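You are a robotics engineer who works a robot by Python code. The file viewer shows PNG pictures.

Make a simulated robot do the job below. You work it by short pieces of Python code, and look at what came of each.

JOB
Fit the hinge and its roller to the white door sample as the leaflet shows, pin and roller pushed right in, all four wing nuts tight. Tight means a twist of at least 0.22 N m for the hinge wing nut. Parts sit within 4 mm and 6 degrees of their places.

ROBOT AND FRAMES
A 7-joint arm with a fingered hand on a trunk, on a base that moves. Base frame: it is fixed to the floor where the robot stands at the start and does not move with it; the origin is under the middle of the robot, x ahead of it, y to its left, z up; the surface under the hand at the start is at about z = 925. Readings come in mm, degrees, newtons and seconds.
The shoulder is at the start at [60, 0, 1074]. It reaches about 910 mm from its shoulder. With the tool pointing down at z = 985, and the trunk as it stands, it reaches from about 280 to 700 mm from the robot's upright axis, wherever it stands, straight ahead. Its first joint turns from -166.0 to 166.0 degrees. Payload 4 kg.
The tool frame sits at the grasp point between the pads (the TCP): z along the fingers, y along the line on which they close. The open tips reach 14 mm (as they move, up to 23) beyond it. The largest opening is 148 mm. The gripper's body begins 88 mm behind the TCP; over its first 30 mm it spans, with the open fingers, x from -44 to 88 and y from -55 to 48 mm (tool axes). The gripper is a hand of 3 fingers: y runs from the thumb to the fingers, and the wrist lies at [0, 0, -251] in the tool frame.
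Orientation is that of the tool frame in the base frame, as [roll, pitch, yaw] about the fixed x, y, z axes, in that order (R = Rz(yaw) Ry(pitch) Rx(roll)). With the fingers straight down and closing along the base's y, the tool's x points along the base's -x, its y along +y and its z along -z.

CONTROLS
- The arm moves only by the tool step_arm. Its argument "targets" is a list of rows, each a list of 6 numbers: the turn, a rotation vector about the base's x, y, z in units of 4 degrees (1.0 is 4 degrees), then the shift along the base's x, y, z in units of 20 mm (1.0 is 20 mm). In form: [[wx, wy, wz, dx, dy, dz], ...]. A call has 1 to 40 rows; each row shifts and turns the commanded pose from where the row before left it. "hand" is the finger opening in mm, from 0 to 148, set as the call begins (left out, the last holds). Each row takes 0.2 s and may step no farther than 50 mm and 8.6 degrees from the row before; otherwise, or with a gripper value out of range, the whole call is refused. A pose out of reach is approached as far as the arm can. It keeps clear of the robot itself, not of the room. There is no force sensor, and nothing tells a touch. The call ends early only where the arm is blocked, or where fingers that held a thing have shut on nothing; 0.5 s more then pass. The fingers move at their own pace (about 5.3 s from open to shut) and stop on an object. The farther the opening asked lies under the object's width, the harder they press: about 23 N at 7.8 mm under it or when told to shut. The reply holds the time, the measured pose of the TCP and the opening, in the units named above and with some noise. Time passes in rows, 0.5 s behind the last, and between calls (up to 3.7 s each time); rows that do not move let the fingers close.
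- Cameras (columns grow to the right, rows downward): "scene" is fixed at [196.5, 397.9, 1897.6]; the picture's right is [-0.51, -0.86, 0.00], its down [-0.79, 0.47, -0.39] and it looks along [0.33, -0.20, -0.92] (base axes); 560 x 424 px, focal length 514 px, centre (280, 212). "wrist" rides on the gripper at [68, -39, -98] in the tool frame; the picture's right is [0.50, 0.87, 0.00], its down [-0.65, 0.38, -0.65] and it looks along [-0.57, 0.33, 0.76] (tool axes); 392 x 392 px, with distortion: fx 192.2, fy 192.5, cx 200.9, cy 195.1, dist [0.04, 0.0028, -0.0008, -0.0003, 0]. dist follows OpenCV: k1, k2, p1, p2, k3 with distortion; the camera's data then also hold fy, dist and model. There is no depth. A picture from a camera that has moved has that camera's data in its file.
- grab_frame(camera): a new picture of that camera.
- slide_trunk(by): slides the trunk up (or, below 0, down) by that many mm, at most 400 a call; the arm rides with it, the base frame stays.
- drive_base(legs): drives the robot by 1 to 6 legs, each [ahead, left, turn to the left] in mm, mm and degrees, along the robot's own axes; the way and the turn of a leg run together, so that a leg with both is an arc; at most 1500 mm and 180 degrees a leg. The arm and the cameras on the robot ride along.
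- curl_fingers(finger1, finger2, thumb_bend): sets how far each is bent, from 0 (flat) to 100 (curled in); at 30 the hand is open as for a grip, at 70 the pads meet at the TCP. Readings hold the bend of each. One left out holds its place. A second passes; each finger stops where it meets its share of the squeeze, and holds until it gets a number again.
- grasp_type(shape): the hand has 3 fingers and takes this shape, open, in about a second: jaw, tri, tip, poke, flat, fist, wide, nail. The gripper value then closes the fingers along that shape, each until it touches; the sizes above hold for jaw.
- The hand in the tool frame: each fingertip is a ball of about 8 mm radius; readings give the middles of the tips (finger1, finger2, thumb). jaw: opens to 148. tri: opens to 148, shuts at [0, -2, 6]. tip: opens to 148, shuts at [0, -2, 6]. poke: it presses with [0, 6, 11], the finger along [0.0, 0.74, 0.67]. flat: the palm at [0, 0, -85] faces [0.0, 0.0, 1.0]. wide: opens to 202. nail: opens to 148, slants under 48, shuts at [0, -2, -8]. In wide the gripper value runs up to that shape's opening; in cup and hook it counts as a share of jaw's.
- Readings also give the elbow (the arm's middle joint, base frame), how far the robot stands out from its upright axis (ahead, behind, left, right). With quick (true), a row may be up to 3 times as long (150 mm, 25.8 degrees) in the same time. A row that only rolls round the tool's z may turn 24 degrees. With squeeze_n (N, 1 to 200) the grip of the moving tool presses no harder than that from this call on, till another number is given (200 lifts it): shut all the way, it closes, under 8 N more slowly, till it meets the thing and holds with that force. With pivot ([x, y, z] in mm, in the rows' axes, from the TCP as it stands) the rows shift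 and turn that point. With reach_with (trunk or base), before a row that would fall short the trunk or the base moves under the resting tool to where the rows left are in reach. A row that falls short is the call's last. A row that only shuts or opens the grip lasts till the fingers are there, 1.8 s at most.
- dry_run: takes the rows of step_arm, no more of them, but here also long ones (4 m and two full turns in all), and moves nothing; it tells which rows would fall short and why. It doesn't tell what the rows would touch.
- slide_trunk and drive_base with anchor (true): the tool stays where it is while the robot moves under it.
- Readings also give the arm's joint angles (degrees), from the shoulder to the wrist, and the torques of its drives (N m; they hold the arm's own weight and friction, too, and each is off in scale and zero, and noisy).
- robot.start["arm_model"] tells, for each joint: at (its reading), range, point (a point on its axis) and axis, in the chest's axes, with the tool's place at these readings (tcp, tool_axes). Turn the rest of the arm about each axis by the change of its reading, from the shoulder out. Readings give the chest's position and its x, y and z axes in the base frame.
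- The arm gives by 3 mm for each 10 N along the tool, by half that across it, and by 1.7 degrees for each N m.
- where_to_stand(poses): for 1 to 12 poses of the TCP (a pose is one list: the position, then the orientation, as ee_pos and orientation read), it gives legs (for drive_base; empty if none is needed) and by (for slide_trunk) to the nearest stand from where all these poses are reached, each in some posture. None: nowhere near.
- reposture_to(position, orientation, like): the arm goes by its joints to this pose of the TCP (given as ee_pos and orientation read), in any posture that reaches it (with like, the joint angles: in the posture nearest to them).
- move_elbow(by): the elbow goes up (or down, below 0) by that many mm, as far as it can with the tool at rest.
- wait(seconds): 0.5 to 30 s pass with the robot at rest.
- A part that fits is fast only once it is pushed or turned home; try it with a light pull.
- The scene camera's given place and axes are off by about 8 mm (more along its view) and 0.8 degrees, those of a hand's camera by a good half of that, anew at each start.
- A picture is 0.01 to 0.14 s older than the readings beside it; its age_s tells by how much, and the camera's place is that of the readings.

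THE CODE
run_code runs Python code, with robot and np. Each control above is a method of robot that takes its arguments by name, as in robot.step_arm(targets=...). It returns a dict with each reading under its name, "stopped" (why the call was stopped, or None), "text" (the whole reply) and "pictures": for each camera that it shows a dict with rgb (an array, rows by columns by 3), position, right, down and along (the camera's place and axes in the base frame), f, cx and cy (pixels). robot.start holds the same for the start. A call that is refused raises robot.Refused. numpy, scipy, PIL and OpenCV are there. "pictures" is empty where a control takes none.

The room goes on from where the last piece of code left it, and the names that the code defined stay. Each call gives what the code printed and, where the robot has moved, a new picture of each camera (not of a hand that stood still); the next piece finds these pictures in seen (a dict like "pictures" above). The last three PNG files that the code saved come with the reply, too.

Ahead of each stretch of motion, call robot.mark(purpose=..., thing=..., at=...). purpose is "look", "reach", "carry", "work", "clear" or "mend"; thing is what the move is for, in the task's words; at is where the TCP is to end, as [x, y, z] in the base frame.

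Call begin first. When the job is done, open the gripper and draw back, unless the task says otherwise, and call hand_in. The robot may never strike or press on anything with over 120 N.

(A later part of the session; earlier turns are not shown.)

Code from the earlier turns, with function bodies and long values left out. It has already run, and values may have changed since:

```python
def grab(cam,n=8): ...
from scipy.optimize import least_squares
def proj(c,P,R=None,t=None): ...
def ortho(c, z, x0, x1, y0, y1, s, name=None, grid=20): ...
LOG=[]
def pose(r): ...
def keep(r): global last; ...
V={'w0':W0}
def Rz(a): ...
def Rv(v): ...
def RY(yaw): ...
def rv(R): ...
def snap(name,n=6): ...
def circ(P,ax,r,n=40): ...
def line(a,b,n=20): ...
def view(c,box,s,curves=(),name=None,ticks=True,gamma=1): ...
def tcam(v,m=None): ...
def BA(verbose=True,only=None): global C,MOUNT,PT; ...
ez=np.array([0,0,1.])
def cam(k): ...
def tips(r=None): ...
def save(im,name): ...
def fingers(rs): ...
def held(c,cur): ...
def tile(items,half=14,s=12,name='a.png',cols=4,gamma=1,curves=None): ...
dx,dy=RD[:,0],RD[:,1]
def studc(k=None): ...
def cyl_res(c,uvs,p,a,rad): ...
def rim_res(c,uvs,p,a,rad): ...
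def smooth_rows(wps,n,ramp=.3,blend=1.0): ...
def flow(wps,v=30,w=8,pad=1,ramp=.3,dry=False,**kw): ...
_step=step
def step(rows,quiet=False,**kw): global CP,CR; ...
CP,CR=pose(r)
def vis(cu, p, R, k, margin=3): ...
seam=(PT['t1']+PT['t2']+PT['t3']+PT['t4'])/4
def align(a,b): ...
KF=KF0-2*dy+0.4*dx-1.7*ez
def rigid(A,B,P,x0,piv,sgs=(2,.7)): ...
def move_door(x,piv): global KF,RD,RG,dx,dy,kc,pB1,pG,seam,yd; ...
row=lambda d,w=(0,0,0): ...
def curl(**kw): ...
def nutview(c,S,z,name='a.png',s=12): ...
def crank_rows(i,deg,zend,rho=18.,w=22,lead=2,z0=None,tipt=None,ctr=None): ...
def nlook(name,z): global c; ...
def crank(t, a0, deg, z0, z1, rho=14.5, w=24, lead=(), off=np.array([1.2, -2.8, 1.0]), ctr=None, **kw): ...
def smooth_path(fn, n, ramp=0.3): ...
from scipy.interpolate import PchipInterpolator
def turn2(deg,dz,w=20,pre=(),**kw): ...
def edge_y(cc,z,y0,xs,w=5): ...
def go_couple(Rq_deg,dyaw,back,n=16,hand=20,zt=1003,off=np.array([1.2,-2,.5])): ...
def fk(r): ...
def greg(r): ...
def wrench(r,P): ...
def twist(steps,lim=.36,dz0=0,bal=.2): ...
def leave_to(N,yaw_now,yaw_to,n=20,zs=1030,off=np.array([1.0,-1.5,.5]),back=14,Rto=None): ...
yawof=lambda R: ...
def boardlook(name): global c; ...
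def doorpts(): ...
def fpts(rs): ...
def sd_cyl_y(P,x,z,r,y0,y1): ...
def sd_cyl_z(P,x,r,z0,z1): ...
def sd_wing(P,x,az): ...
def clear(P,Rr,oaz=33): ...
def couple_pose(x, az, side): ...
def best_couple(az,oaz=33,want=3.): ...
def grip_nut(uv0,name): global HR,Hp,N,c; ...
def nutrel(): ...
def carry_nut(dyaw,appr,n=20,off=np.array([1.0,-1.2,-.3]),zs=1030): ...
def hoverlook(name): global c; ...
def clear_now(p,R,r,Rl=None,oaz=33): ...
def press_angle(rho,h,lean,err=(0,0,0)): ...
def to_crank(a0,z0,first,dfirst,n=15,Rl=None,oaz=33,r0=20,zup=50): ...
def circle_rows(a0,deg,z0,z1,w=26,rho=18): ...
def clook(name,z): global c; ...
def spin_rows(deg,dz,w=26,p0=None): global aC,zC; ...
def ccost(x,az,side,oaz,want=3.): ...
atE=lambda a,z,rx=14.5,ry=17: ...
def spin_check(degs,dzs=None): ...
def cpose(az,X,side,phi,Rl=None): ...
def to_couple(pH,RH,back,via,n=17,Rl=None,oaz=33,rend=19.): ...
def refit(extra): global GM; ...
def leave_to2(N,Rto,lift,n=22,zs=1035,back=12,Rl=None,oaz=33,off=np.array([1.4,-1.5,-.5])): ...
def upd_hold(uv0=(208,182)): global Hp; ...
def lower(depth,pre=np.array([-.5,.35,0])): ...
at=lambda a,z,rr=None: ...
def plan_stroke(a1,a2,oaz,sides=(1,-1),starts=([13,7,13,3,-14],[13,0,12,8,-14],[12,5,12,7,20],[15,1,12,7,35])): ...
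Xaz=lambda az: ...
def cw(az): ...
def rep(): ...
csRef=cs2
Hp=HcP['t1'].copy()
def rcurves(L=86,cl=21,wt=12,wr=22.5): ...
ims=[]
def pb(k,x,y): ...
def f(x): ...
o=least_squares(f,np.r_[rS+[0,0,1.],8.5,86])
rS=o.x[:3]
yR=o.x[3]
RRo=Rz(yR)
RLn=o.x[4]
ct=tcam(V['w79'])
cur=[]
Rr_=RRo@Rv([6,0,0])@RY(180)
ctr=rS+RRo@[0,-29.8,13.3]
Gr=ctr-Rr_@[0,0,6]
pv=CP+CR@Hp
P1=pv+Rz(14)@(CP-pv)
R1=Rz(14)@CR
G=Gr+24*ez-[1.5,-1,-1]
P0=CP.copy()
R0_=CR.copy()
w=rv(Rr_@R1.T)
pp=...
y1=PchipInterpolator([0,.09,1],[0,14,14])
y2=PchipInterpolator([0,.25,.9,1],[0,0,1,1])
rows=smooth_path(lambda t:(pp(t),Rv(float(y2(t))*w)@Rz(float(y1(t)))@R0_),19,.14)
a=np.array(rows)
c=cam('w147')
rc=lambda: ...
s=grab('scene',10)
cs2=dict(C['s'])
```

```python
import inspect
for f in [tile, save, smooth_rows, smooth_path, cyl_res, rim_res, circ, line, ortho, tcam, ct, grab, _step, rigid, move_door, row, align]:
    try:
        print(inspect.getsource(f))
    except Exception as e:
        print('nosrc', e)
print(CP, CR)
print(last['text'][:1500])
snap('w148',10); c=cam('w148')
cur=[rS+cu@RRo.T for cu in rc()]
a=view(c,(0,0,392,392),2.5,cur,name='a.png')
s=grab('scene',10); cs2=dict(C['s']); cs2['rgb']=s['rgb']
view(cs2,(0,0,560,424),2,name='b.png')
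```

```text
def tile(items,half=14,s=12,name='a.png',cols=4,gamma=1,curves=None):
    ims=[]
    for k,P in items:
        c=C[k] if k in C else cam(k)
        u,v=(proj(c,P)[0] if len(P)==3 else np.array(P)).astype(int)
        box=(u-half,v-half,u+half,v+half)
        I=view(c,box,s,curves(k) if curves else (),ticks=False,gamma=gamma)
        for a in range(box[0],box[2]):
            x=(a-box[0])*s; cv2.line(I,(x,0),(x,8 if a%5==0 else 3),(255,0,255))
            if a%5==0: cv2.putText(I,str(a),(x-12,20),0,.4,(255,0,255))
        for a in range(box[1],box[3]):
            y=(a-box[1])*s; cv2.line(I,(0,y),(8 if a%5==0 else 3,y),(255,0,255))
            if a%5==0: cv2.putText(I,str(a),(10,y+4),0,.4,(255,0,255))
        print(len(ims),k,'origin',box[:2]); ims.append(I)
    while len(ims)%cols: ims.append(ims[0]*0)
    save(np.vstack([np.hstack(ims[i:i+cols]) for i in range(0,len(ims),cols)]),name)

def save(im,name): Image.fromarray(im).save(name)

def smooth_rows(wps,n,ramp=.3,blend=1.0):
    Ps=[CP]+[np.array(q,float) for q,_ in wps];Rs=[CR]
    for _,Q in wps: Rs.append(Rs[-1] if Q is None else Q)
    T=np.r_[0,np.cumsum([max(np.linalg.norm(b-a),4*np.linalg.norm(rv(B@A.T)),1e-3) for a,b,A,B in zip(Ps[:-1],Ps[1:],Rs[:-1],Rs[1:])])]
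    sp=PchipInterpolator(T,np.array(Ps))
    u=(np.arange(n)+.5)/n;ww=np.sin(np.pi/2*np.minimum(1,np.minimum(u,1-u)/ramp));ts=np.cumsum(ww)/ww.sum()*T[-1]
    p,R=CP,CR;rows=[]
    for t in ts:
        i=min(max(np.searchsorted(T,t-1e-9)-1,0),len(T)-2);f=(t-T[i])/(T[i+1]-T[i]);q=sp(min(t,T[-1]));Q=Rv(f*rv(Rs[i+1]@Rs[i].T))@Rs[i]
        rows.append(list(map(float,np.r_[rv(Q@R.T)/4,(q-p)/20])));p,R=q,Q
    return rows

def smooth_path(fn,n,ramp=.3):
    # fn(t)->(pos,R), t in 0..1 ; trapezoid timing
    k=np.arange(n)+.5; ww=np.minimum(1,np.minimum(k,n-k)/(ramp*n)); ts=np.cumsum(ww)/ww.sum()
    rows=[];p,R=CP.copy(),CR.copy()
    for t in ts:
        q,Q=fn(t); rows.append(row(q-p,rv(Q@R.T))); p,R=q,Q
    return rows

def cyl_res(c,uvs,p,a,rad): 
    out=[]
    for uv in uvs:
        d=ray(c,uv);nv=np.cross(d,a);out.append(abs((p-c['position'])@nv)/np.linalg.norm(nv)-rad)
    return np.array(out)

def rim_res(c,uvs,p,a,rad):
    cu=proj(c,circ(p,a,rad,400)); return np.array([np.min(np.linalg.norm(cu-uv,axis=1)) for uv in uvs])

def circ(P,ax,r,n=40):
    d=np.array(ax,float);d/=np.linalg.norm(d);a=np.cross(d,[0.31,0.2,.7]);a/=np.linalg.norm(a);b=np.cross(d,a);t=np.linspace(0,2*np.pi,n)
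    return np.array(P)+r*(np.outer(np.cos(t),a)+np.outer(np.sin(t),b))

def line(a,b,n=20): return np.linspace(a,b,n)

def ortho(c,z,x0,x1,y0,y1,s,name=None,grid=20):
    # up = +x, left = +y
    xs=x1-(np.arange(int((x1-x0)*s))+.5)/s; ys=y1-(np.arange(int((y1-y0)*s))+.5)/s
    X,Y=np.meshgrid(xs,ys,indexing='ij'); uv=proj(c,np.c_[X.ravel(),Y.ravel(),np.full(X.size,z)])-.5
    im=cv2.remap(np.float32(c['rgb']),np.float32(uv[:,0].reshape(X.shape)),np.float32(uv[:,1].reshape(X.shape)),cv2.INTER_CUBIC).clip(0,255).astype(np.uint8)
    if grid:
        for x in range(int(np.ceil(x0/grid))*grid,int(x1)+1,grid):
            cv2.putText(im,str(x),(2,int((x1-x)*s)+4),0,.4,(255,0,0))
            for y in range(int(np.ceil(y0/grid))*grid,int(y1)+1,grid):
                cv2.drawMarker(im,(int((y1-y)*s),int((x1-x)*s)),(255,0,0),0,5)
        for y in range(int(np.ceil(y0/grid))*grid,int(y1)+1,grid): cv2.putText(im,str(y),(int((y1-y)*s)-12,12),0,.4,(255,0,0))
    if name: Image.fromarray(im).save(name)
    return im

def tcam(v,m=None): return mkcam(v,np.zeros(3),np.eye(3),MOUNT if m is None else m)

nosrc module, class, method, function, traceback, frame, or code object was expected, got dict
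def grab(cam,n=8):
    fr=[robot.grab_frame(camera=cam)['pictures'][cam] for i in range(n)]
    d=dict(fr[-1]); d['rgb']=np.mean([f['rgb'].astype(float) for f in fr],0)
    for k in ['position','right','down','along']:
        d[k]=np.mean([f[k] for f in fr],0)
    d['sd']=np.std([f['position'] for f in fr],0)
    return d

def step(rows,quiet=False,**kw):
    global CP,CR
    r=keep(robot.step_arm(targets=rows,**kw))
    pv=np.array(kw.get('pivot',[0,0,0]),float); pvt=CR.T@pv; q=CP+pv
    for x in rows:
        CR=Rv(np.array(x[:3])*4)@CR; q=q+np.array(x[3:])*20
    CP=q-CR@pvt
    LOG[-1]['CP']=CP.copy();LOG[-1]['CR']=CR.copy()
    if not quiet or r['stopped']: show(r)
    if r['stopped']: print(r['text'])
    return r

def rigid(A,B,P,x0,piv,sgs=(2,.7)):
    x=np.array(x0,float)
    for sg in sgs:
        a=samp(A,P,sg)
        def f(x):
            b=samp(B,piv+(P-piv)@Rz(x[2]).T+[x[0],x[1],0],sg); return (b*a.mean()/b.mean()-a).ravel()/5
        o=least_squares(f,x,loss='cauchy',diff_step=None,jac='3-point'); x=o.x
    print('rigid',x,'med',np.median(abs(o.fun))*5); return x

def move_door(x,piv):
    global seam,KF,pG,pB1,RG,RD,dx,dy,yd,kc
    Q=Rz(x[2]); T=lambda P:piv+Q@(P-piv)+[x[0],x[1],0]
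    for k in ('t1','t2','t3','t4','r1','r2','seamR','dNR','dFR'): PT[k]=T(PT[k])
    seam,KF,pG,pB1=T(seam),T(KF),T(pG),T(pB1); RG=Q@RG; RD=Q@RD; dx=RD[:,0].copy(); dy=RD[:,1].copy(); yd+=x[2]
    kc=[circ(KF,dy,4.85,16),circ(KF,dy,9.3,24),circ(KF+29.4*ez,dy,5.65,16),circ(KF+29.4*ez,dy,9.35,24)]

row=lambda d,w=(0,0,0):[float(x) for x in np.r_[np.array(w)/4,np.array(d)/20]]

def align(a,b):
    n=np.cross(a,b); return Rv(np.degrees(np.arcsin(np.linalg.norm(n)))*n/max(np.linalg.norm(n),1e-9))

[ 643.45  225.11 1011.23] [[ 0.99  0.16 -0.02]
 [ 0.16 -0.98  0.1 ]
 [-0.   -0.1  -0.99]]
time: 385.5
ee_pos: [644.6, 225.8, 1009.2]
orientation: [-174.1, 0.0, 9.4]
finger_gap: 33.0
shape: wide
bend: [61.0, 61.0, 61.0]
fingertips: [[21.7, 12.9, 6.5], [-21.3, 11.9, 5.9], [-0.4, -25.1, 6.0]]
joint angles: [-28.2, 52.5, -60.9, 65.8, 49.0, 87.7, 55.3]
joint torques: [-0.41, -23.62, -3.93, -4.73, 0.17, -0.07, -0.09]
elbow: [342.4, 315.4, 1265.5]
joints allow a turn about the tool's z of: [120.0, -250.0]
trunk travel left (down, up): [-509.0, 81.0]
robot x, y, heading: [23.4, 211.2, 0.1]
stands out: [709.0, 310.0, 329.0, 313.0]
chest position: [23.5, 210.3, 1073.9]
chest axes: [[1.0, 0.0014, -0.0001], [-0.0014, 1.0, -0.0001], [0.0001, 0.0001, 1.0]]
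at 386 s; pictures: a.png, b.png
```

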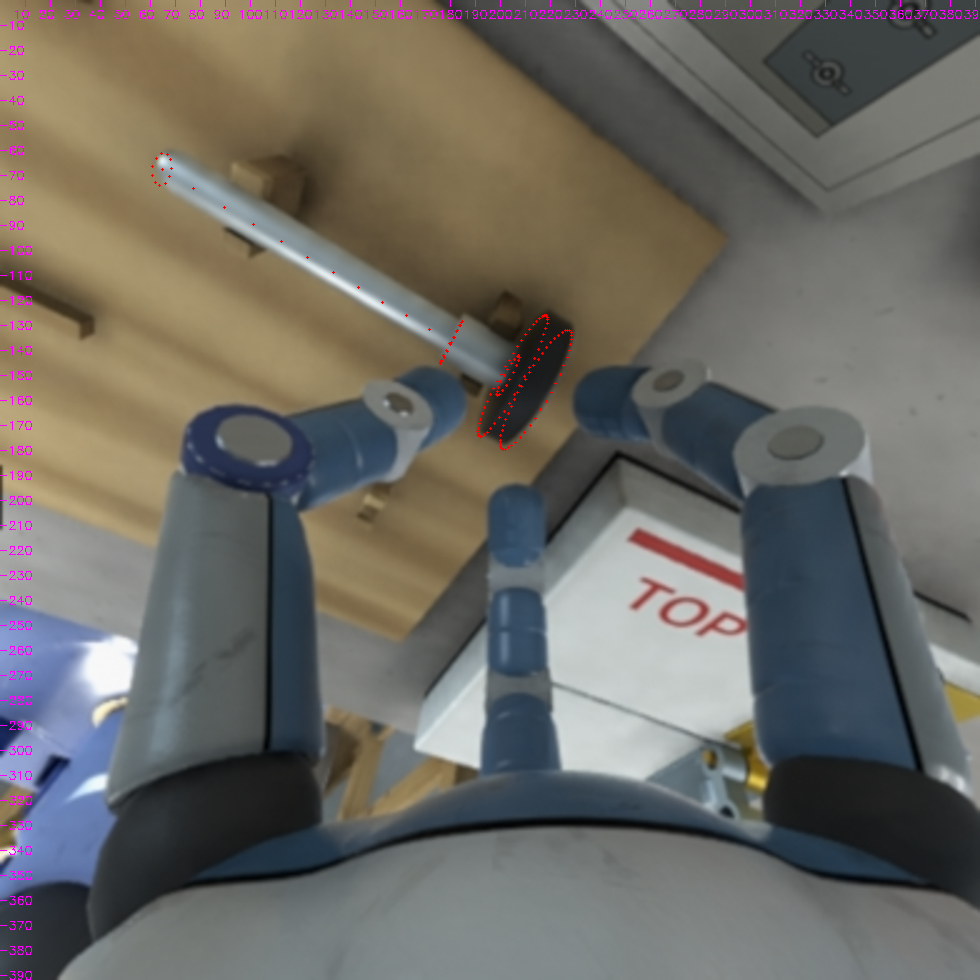

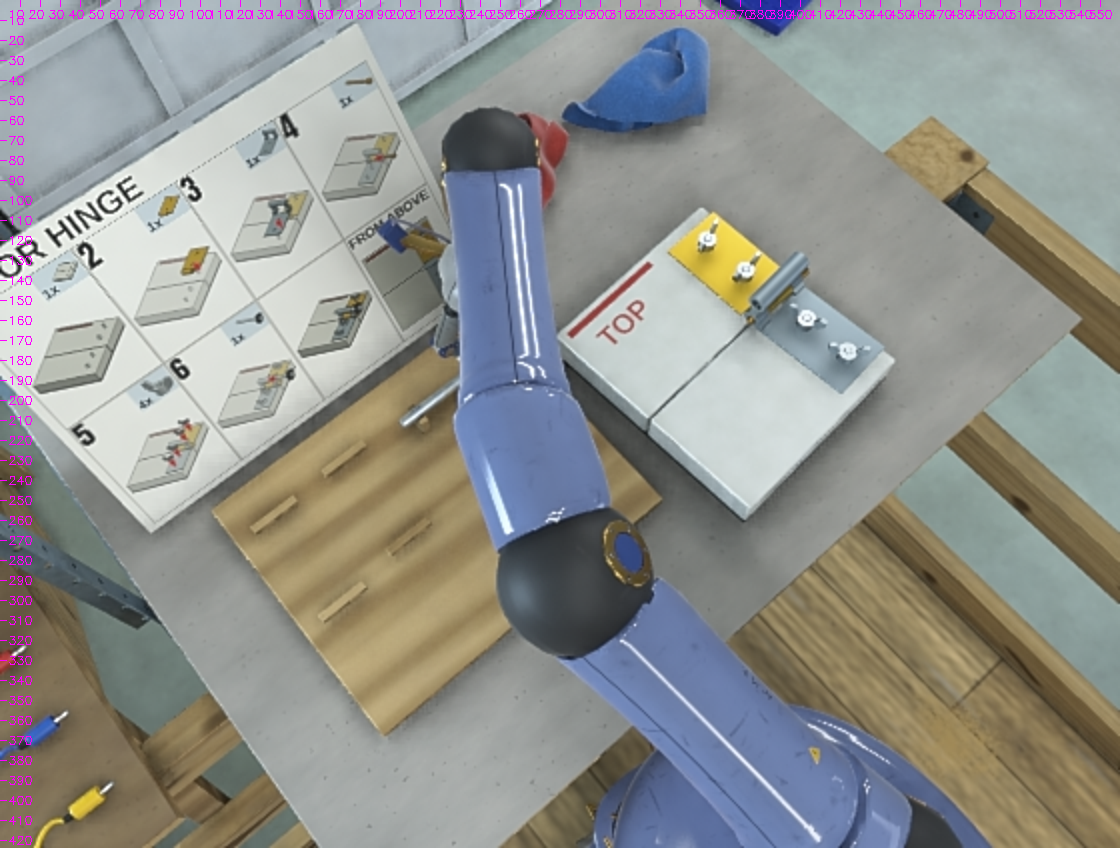

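```python
a=view(c,(150,105,250,205),10,cur,name='a.png',gamma=.6)
print([k for k in V][-6:])
print(Gr, Rr_, (tips()-rS)@RRo if callable(tips) else tips)
```

```text
['w143', 'w144', 'w145', 'w146', 'w147', 'w148']
[644.95 224.11 986.23] [[ 0.99  0.16 -0.02]
 [ 0.16 -0.98  0.1 ]
 [-0.   -0.1  -0.99]] [[ 21.65 -40.84  34.44]
 [-21.35 -39.96  35.14]
 [ -0.5   -3.12  38.84]]
at 386 s; pictures: a.png
```

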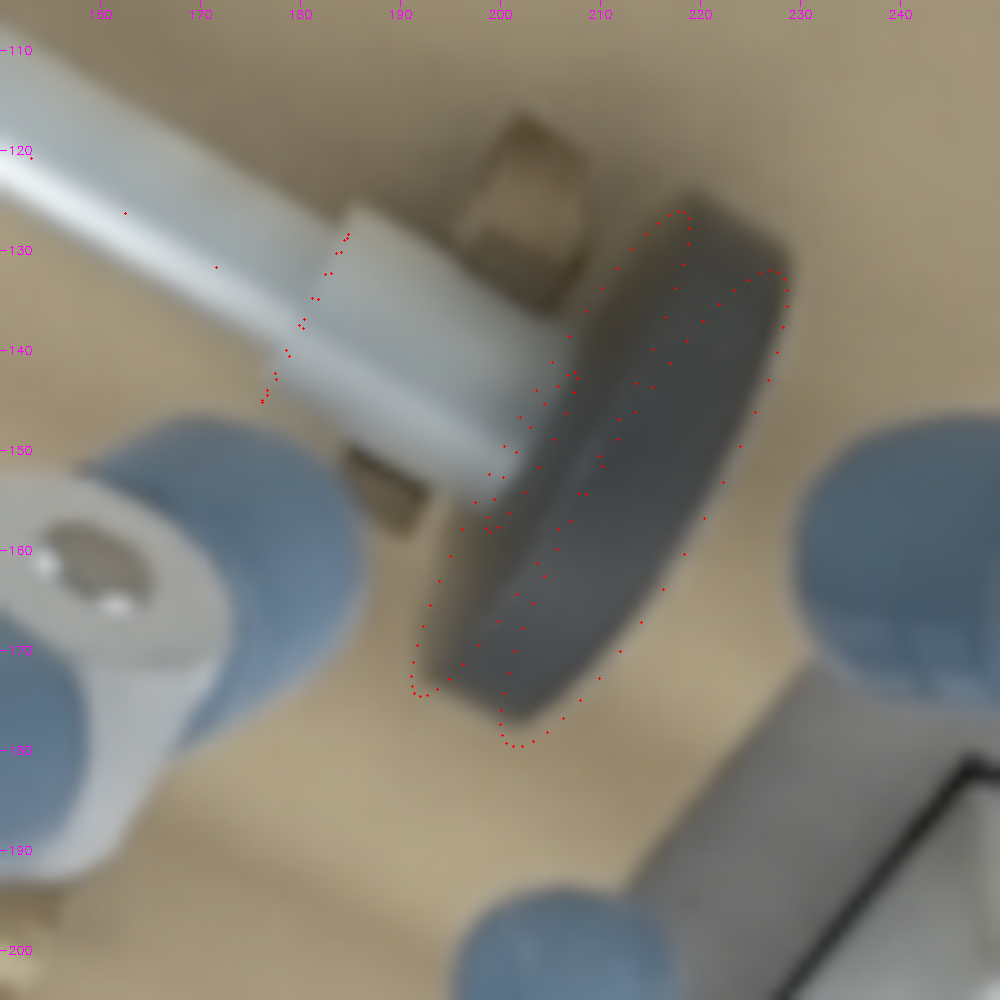

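```python
for k in ['w144','w145','w146','w147']:
    cc=cam(k); print(k, (cc['position']-rS)@RRo, proj(cc,rS))
tile([(k,rS-RRo[:,1]*10) for k in ['w145','w146']],half=34,s=11,cols=2,gamma=.6,curves=lambda k:cur)
vis=[]
for k in V:
    try:
        cc=cam(k); u=proj(cc,rS)[0]; d=(rS-cc['position'])
        if 20<u[0]<372 and 20<u[1]<280 and d@cc['along']>0 and np.linalg.norm(d)<300: vis.append((k,np.round(-d@RRo),np.round(u)))
    except Exception as e: pass
for v in vis: print(v)
```

```text
w144 [ -76.15 -133.35  111.38] [[-28258.04  57767.83]]
w145 [ -68.24 -208.78  126.23] [[-12617.54  25788.98]]
w146 [   1.09 -229.44  125.59] [[2.66e+11 2.91e+11]]
w147 [ 65.47   4.59 147.36] [[180.49 136.98]]
Traceback (most recent call last):
  File "code206", line 3, in <module>
    tile([(k,rS-RRo[:,1]*10) for k in ['w145','w146']],half=34,s=11,cols=2,gamma=.6,curves=lambda k:cur)
    ~~~~^^^^^^^^^^^^^^^^^^^^^^^^^^^^^^^^^^^^^^^^^^^^^^^^^^^^^^^^^^^^^^^^^^^^^^^^^^^^^^^^^^^^^^^^^^^^^^^^
  File "code43", line 8, in tile
    I=view(c,box,s,curves(k) if curves else (),ticks=False,gamma=gamma)
  File "code9", line 14, in view
    for p in uv: cv2.circle(I,(int(p[0]),int(p[1])),1 if len(uv)>1 else 3,(255,0,0),-1)
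                 ~~~~~~~~~~^^^^^^^^^^^^^^^^^^^^^^^^^^^^^^^^^^^^^^^^^^^^^^^^^^^^^^^^^^^^
cv2.error: OpenCV(4.12.0) :-1: error: (-5:Bad argument) in function 'circle'
> Overload resolution failed:
>  - Can't parse 'center'. Sequence item with index 1 has a wrong type
>  - Can't parse 'center'. Sequence item with index 1 has a wrong type
at 386 s; pictures: none, as the robot has not moved
```

```python
vis=[]
for k in V:
    try:
        cc=cam(k); u=proj(cc,rS)[0]; d=(rS-cc['position'])
        if 20<u[0]<372 and 20<u[1]<280 and d@cc['along']>0 and np.linalg.norm(d)<330: vis.append((k,np.round(-d@RRo),np.round(u)))
    except Exception as e: pass
for v in vis: print(v)
```

```text
('w2', array([-176.,   41.,  188.]), array([103., 178.]))
('w18', array([ 16., 215., 122.]), array([339., 235.]))
('w19', array([ 30., 194.,  87.]), array([334., 266.]))
('w20', array([ 31., 193.,  86.]), array([331., 266.]))
('w21', array([ 30., 194.,  99.]), array([326., 253.]))
('w22', array([ 30., 194.,  99.]), array([326., 253.]))
('w74', array([-155.,  -74.,  125.]), array([168., 236.]))
('w75', array([-156.,  -75.,   99.]), array([165., 260.]))
('w76', array([-156.,  -74.,   98.]), array([164., 260.]))
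('w77', array([-157.,  -75.,  111.]), array([166., 249.]))
('w147', array([ 65.,   5., 147.]), array([180., 137.]))
('w148', array([ 65.,   5., 147.]), array([180., 137.]))
at 386 s; pictures: none, as the robot has not moved
```

```python
tile([(k,rS+RRo[:,1]*15) for k in ['w2','w74','w75','w77']],half=60,s=6,cols=2,gamma=.6,curves=lambda k:cur)
```

```text
0 w2 origin (np.int64(56), np.int64(122))
1 w74 origin (np.int64(119), np.int64(180))
2 w75 origin (np.int64(118), np.int64(204))
3 w77 origin (np.int64(118), np.int64(193))
at 386 s; pictures: a.png
```

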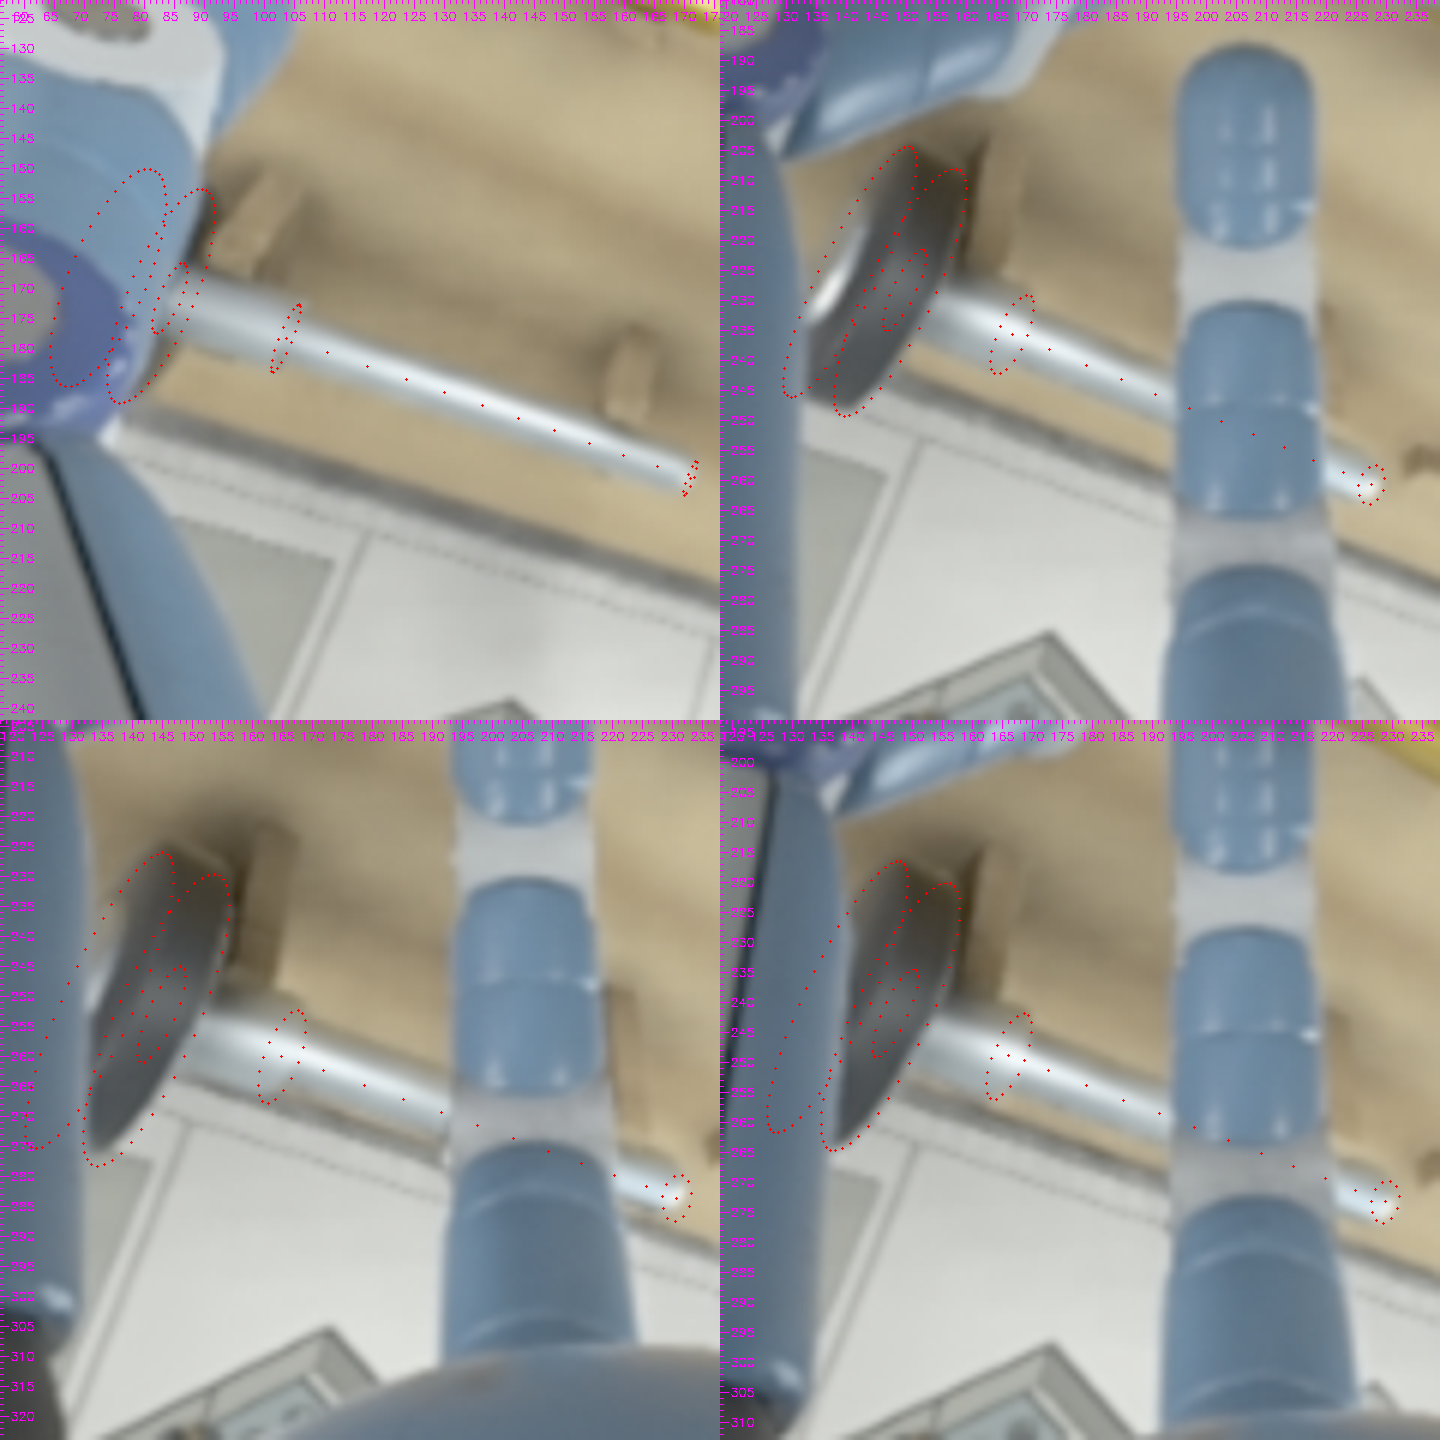

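```python
d_=RRo@np.array([1.1,0,-1.5]); rS=rS+d_; Gr=Gr+d_
off=pose(last)[0]-CP
robot.mark(purpose='reach',thing='roller',at=[float(x) for x in Gr])
r=flow([(Gr-off,Rr_)],v=8,hand=26)
snap('w149',10); c=cam('w149'); cur=[rS+cu@RRo.T for cu in rc()]
print((tips()-rS)@RRo, c['tp']-Gr)
view(c,(130,100,270,220),8,cur,name='a.png',gamma=.6);
```

```text
t 387.0 stop None | pos [644.5 221.4 985.4] err [-0.38 -2.19 -1.37] rerr [ 0.11 -0.08  0.07] | gap 25.9 bend [63.0, 63.0, 63.0] 
   tips [[18.8, 11.0, 5.2], [-18.1, 10.4, 6.6], [0.0, -19.8, 5.6]] 
   q [-27.9, 53.7, -59.6, 67.6, 49.7, 85.0, 54.1] tq [-0.41, -19.21, -2.58, -3.23, -0.02, 0.11, -0.05]
[[ 16.85 -43.39  13.63]
 [-20.05 -42.69  12.23]
 [ -2.   -12.74  16.47]] [-1.16 -1.2   0.99]
at 387 s; pictures: scene, wrist, a.png
```

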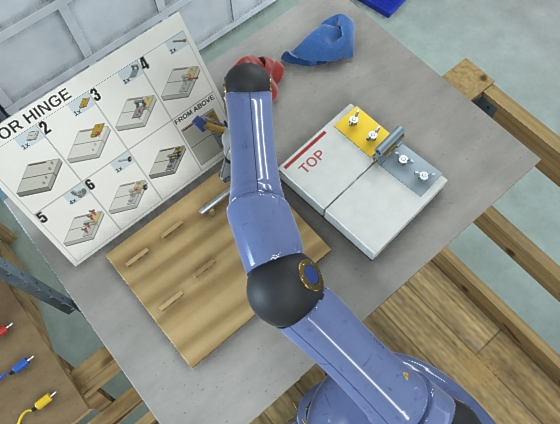

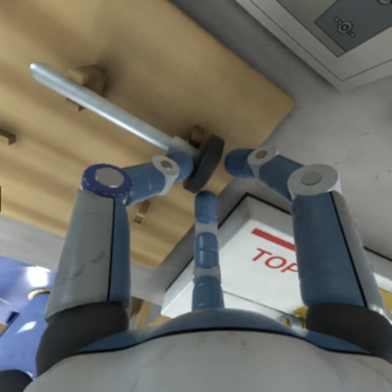

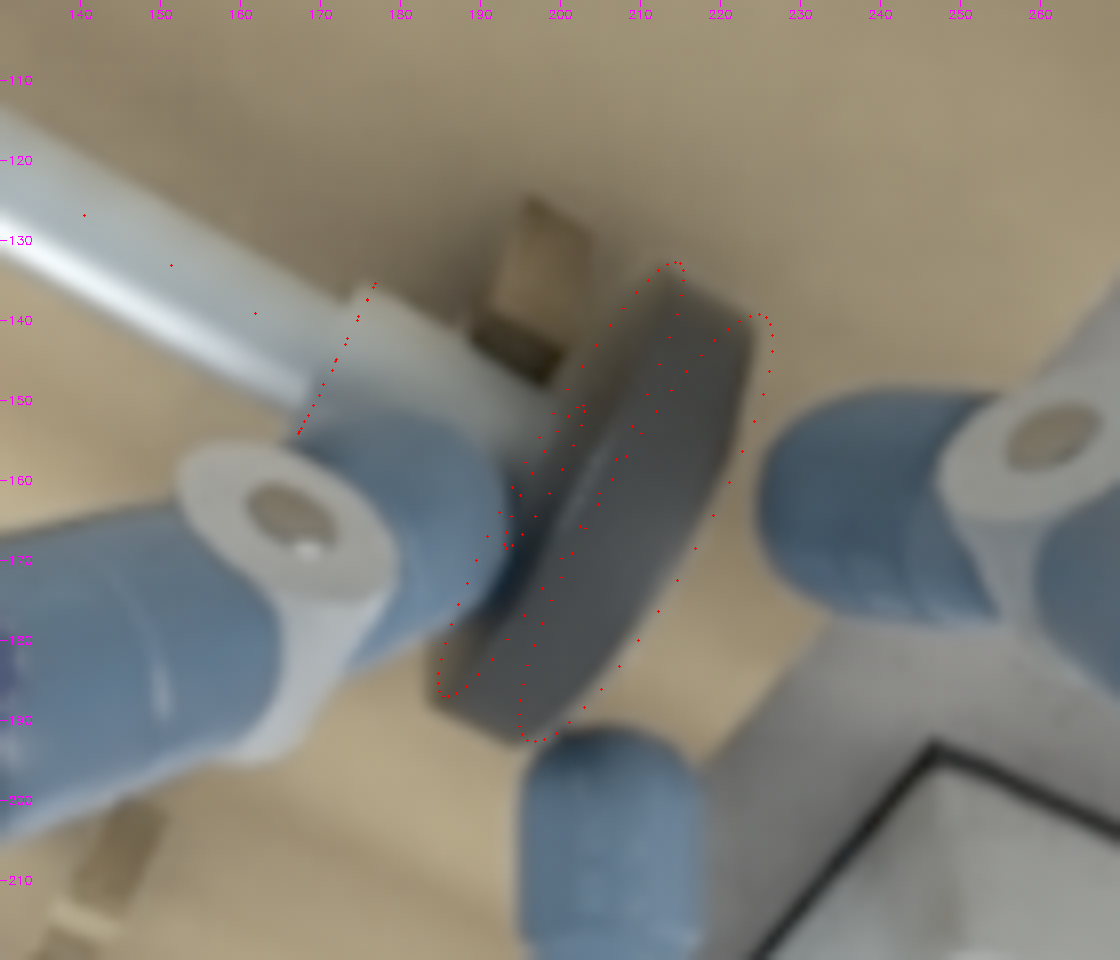

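```python
d_=RRo@np.array([1.2,2.6,-1.0])
r=step([row(d_/3)]*3+[[0]*6]*3,hand=5,squeeze_n=7.8)
snap('w150',10); c=cam('w150')
print((tips()-rS)@RRo, c['tp']-Gr)
view(c,(130,100,270,220),8,cur,name='a.png',gamma=.6);
```

```text
t 388.9 stop None | pos [645.8 223.4 987.2] err [ 0.16 -2.95  1.43] rerr [0.1  0.02 0.17] | gap 19.6 bend [69.0, 69.0, 64.0] 
   tips [[9.1, 8.4, 3.6], [-8.8, 7.4, 4.7], [0.3, -17.7, 5.5]] 
   q [-27.8, 53.9, -59.5, 67.2, 49.7, 85.2, 54.4] tq [-0.85, -18.16, -2.23, -3.66, 0.43, -0.46, -0.03]
[[  8.75 -39.21  17.26]
 [ -9.15 -38.15  16.27]
 [ -0.13 -13.08  18.14]] [-0.41  0.26  1.83]
at 389 s; pictures: scene, wrist, a.png
```

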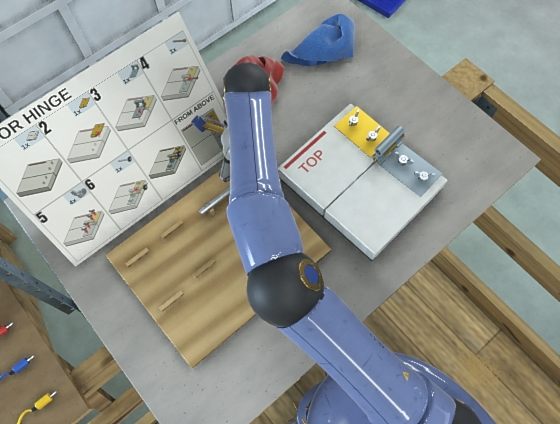

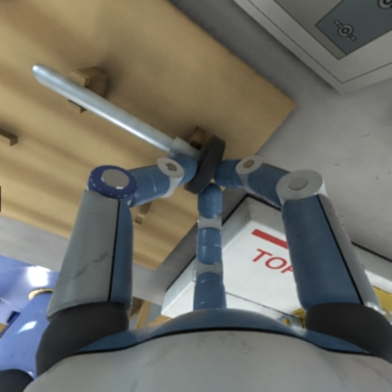

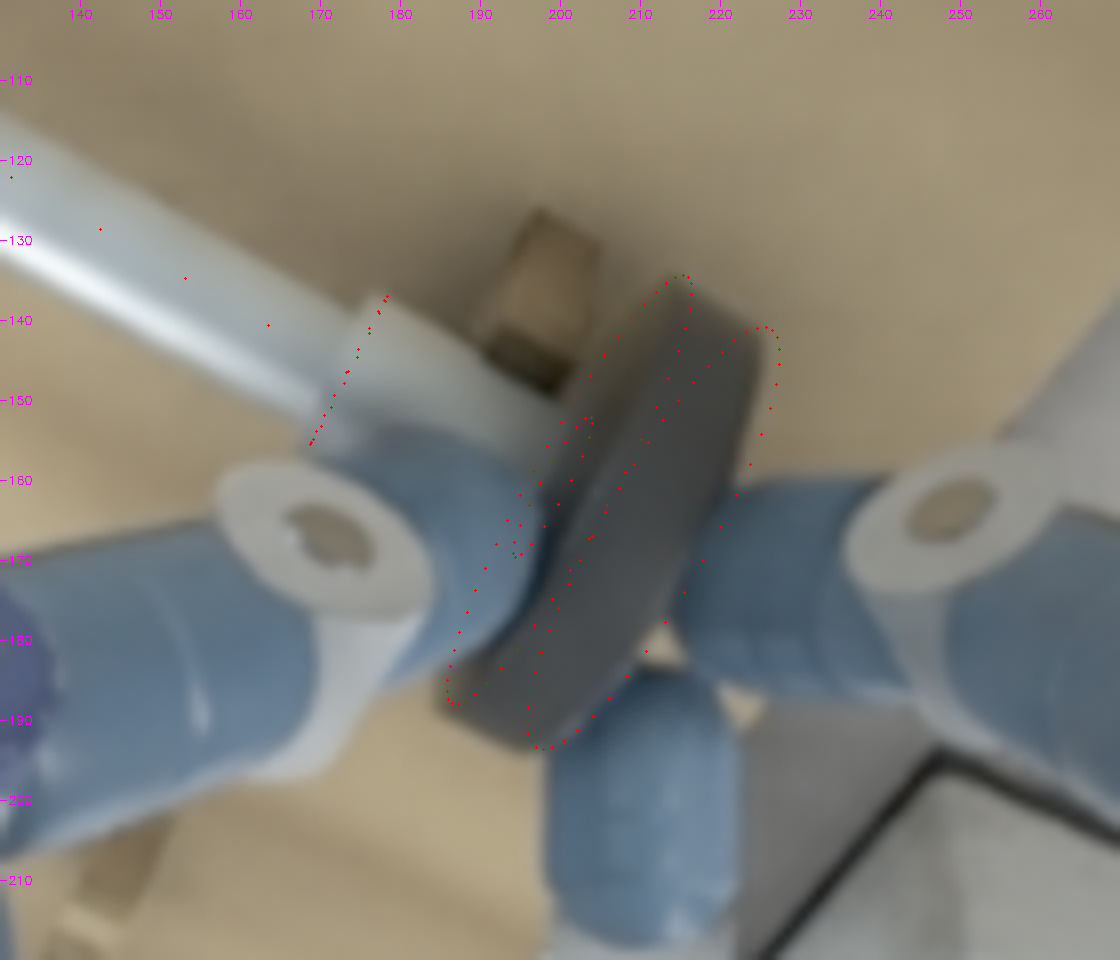

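```python
for r_ in LOG[-4:]:
    print(r_['time'], np.round(wrench(r_,pose(r_)[0]),2), r_['joint torques'])
fr=[robot.grab_frame(camera='wrist') for i in range(3)]
print(fr[0].keys()); print(fr[0]['text'])
print(c['tp'], CP)
```

```text
381.3 [ 1.57 -1.03  0.87 -0.41] [0.03, -26.57, -3.83, -5.43, 0.34, -0.47, 0.36]
385.5 [ 0.08 -0.16 -0.12  0.04] [-0.41, -23.62, -3.93, -4.73, 0.17, -0.07, -0.09]
387.0 [-0.9   0.22 -7.49 -0.  ] [-0.41, -19.21, -2.58, -3.23, -0.02, 0.11, -0.05]
388.9 [ 1.98  0.28 -9.31 -0.02] [-0.85, -18.16, -2.23, -3.66, 0.43, -0.46, -0.03]
dict_keys(['stopped', 'text', 'taken', 'pictures'])
taken
[645.62 224.55 986.56] [645.64 226.35 985.77]
at 389 s; pictures: none, as the robot has not moved
```

```python
rS=rS+RRo@np.array([-0.8,0.2,1.5])
c=cam('w150'); Hp=c['tR'].T@(rS-c['tp']); HR=c['tR'].T@RRo
robot.mark(purpose='carry',thing='roller',at=[float(x) for x in CP+[0,0,18]])
r=step([row([0,0,0]),row([0,0,1]),row([0,0,2]),row([0,0,3]),row([0,0,4]),row([0,0,5]),row([0,0,3])],hand=5,squeeze_n=14)
snap('w151',10); c=cam('w151')
view(c,(10,30,270,220),5,held(c,rc()),name='a.png',gamma=.6);print(wrench(r,pose(r)[0]))
```

```text
t 390.7 stop None | pos [ 647.1  224.5 1000.4] err [ 1.46 -1.85 -3.37] rerr [-0.23  0.16 -0.03] | gap 18.3 bend [70.0, 70.0, 64.0] 
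   tips [[7.7, 5.6, 3.3], [-9.3, 6.5, 4.3], [0.0, -18.0, 5.5]] 
   q [-27.8, 52.9, -59.9, 65.8, 48.7, 86.6, 55.5] tq [-1.11, -24.54, -3.5, -6.05, 0.72, 0.35, -0.05]
[ 0.13  1.86  2.11 -0.01]
at 391 s; pictures: scene, wrist, a.png
```

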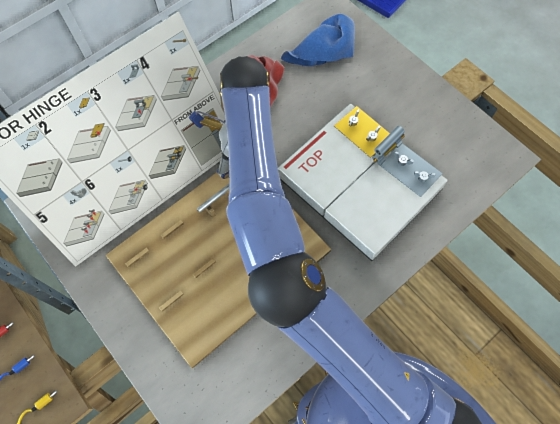

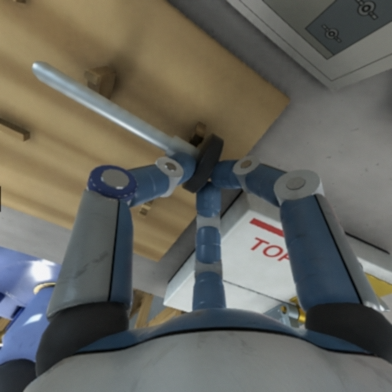

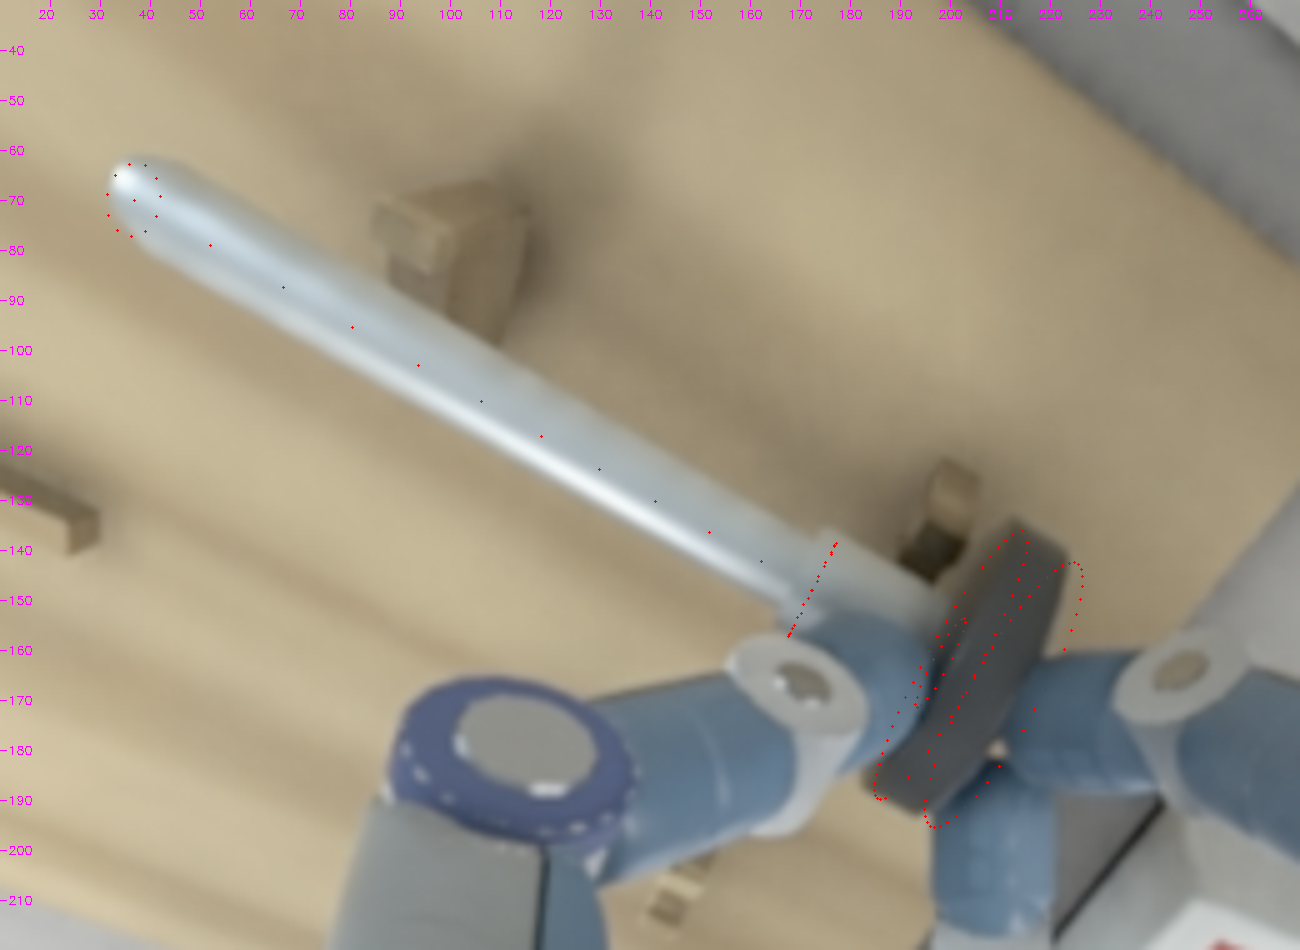

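```python
RT=Rz(14.9); tx,ty=RT[:,0].copy(),RT[:,1].copy()
TF=KF+1.5*dy+1.5*dx+30.0*ez; print('TF',TF)
Rins=RT@HR.T
def tcp_for(gap,R=None,TFv=None):
    R=Rins if R is None else R
    return (TF if TFv is None else TFv)-gap*ty-R@(Hp+HR@np.array([0,RLn,0]))
Ppre=tcp_for(14); print(Ppre)
robot.mark(purpose='carry',thing='roller',at=[float(x) for x in Ppre])
r=flow([(CP+[-2,-6,25],None),(np.array([628,150,1072.]),Rins),(np.array([620,90,1076.]),Rins)],v=20,pad=0)
snap('w152',6); c=cam('w152')
view(c,(10,30,270,220),4,held(c,rc()),name='a.png',gamma=.6);
```

```text
TF [ 556.45  -80.76 1006.6 ]
[ 590.28 -206.19 1026.2 ]
t 393.8 stop None | pos [ 620.1   88.8 1072.9] err [ 0.1 -1.2 -3.1] rerr [ 0.09  0.45 -0.24] | gap 18.1 bend [71.0, 71.0, 64.0] 
   tips [[6.2, 6.1, 1.7], [-5.9, 6.4, 2.3], [-0.5, -16.8, 6.7]] 
   q [-10.9, 50.1, -61.5, 55.6, 46.2, 98.6, 39.9] tq [-0.73, -24.78, -3.84, -4.87, 0.12, 0.03, -0.03]
at 394 s; pictures: scene, wrist, a.png
```

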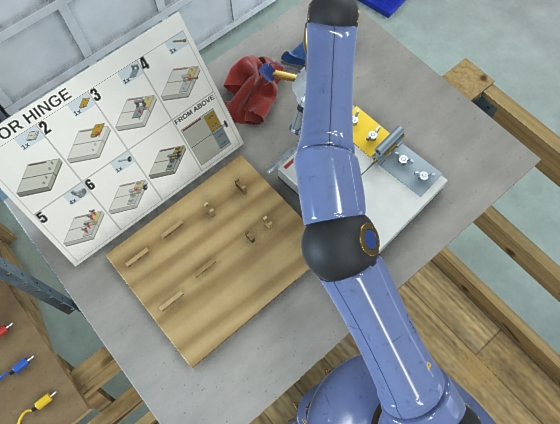

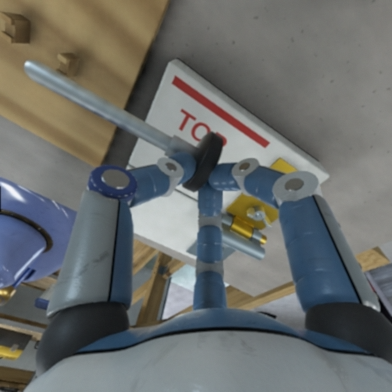

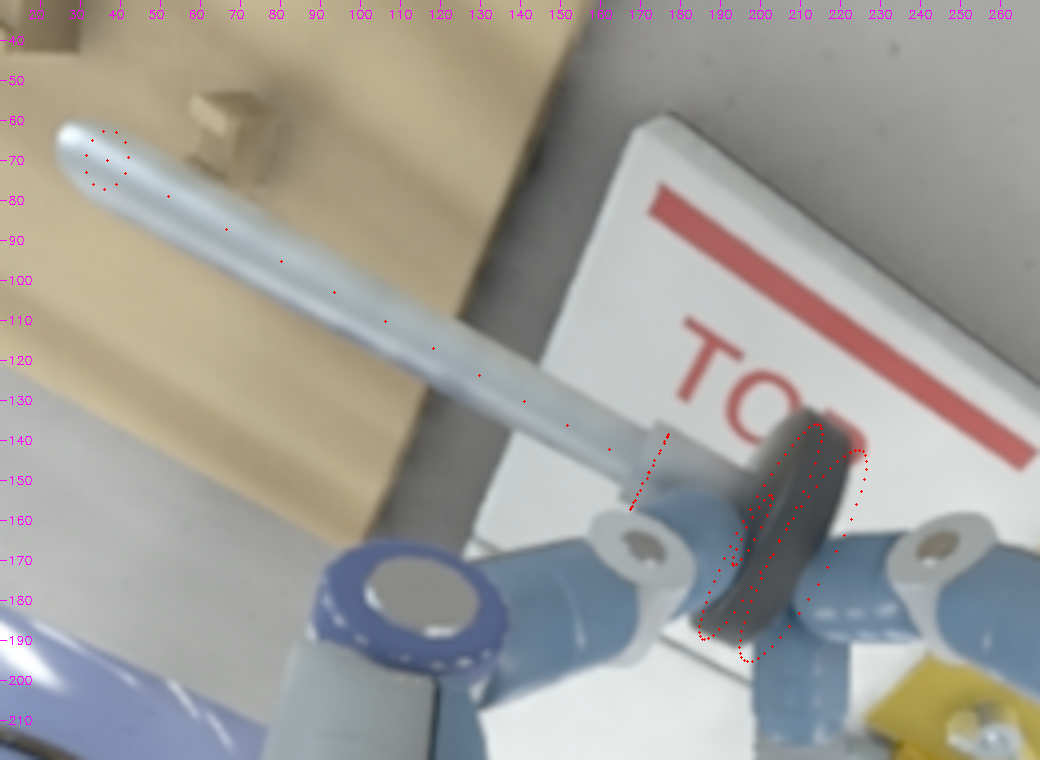

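```python
snap('w153',10)
ims=[]
for k in ['w150','w151','w152','w153']:
    cc=cam(k); ims.append(view(cc,(155,120,245,210),7,held(cc,rc()),gamma=.6))
save(np.vstack([np.hstack(ims[:2]),np.hstack(ims[2:])]),'a.png')
ims=[]
for k in ['w150','w151','w152','w153']:
    cc=cam(k); ims.append(view(cc,(15,50,75,100),10,held(cc,rc()),gamma=1))
save(np.vstack([np.hstack(ims[:2]),np.hstack(ims[2:])]),'b.png')
```

```text
at 394 s; pictures: a.png, b.png
```

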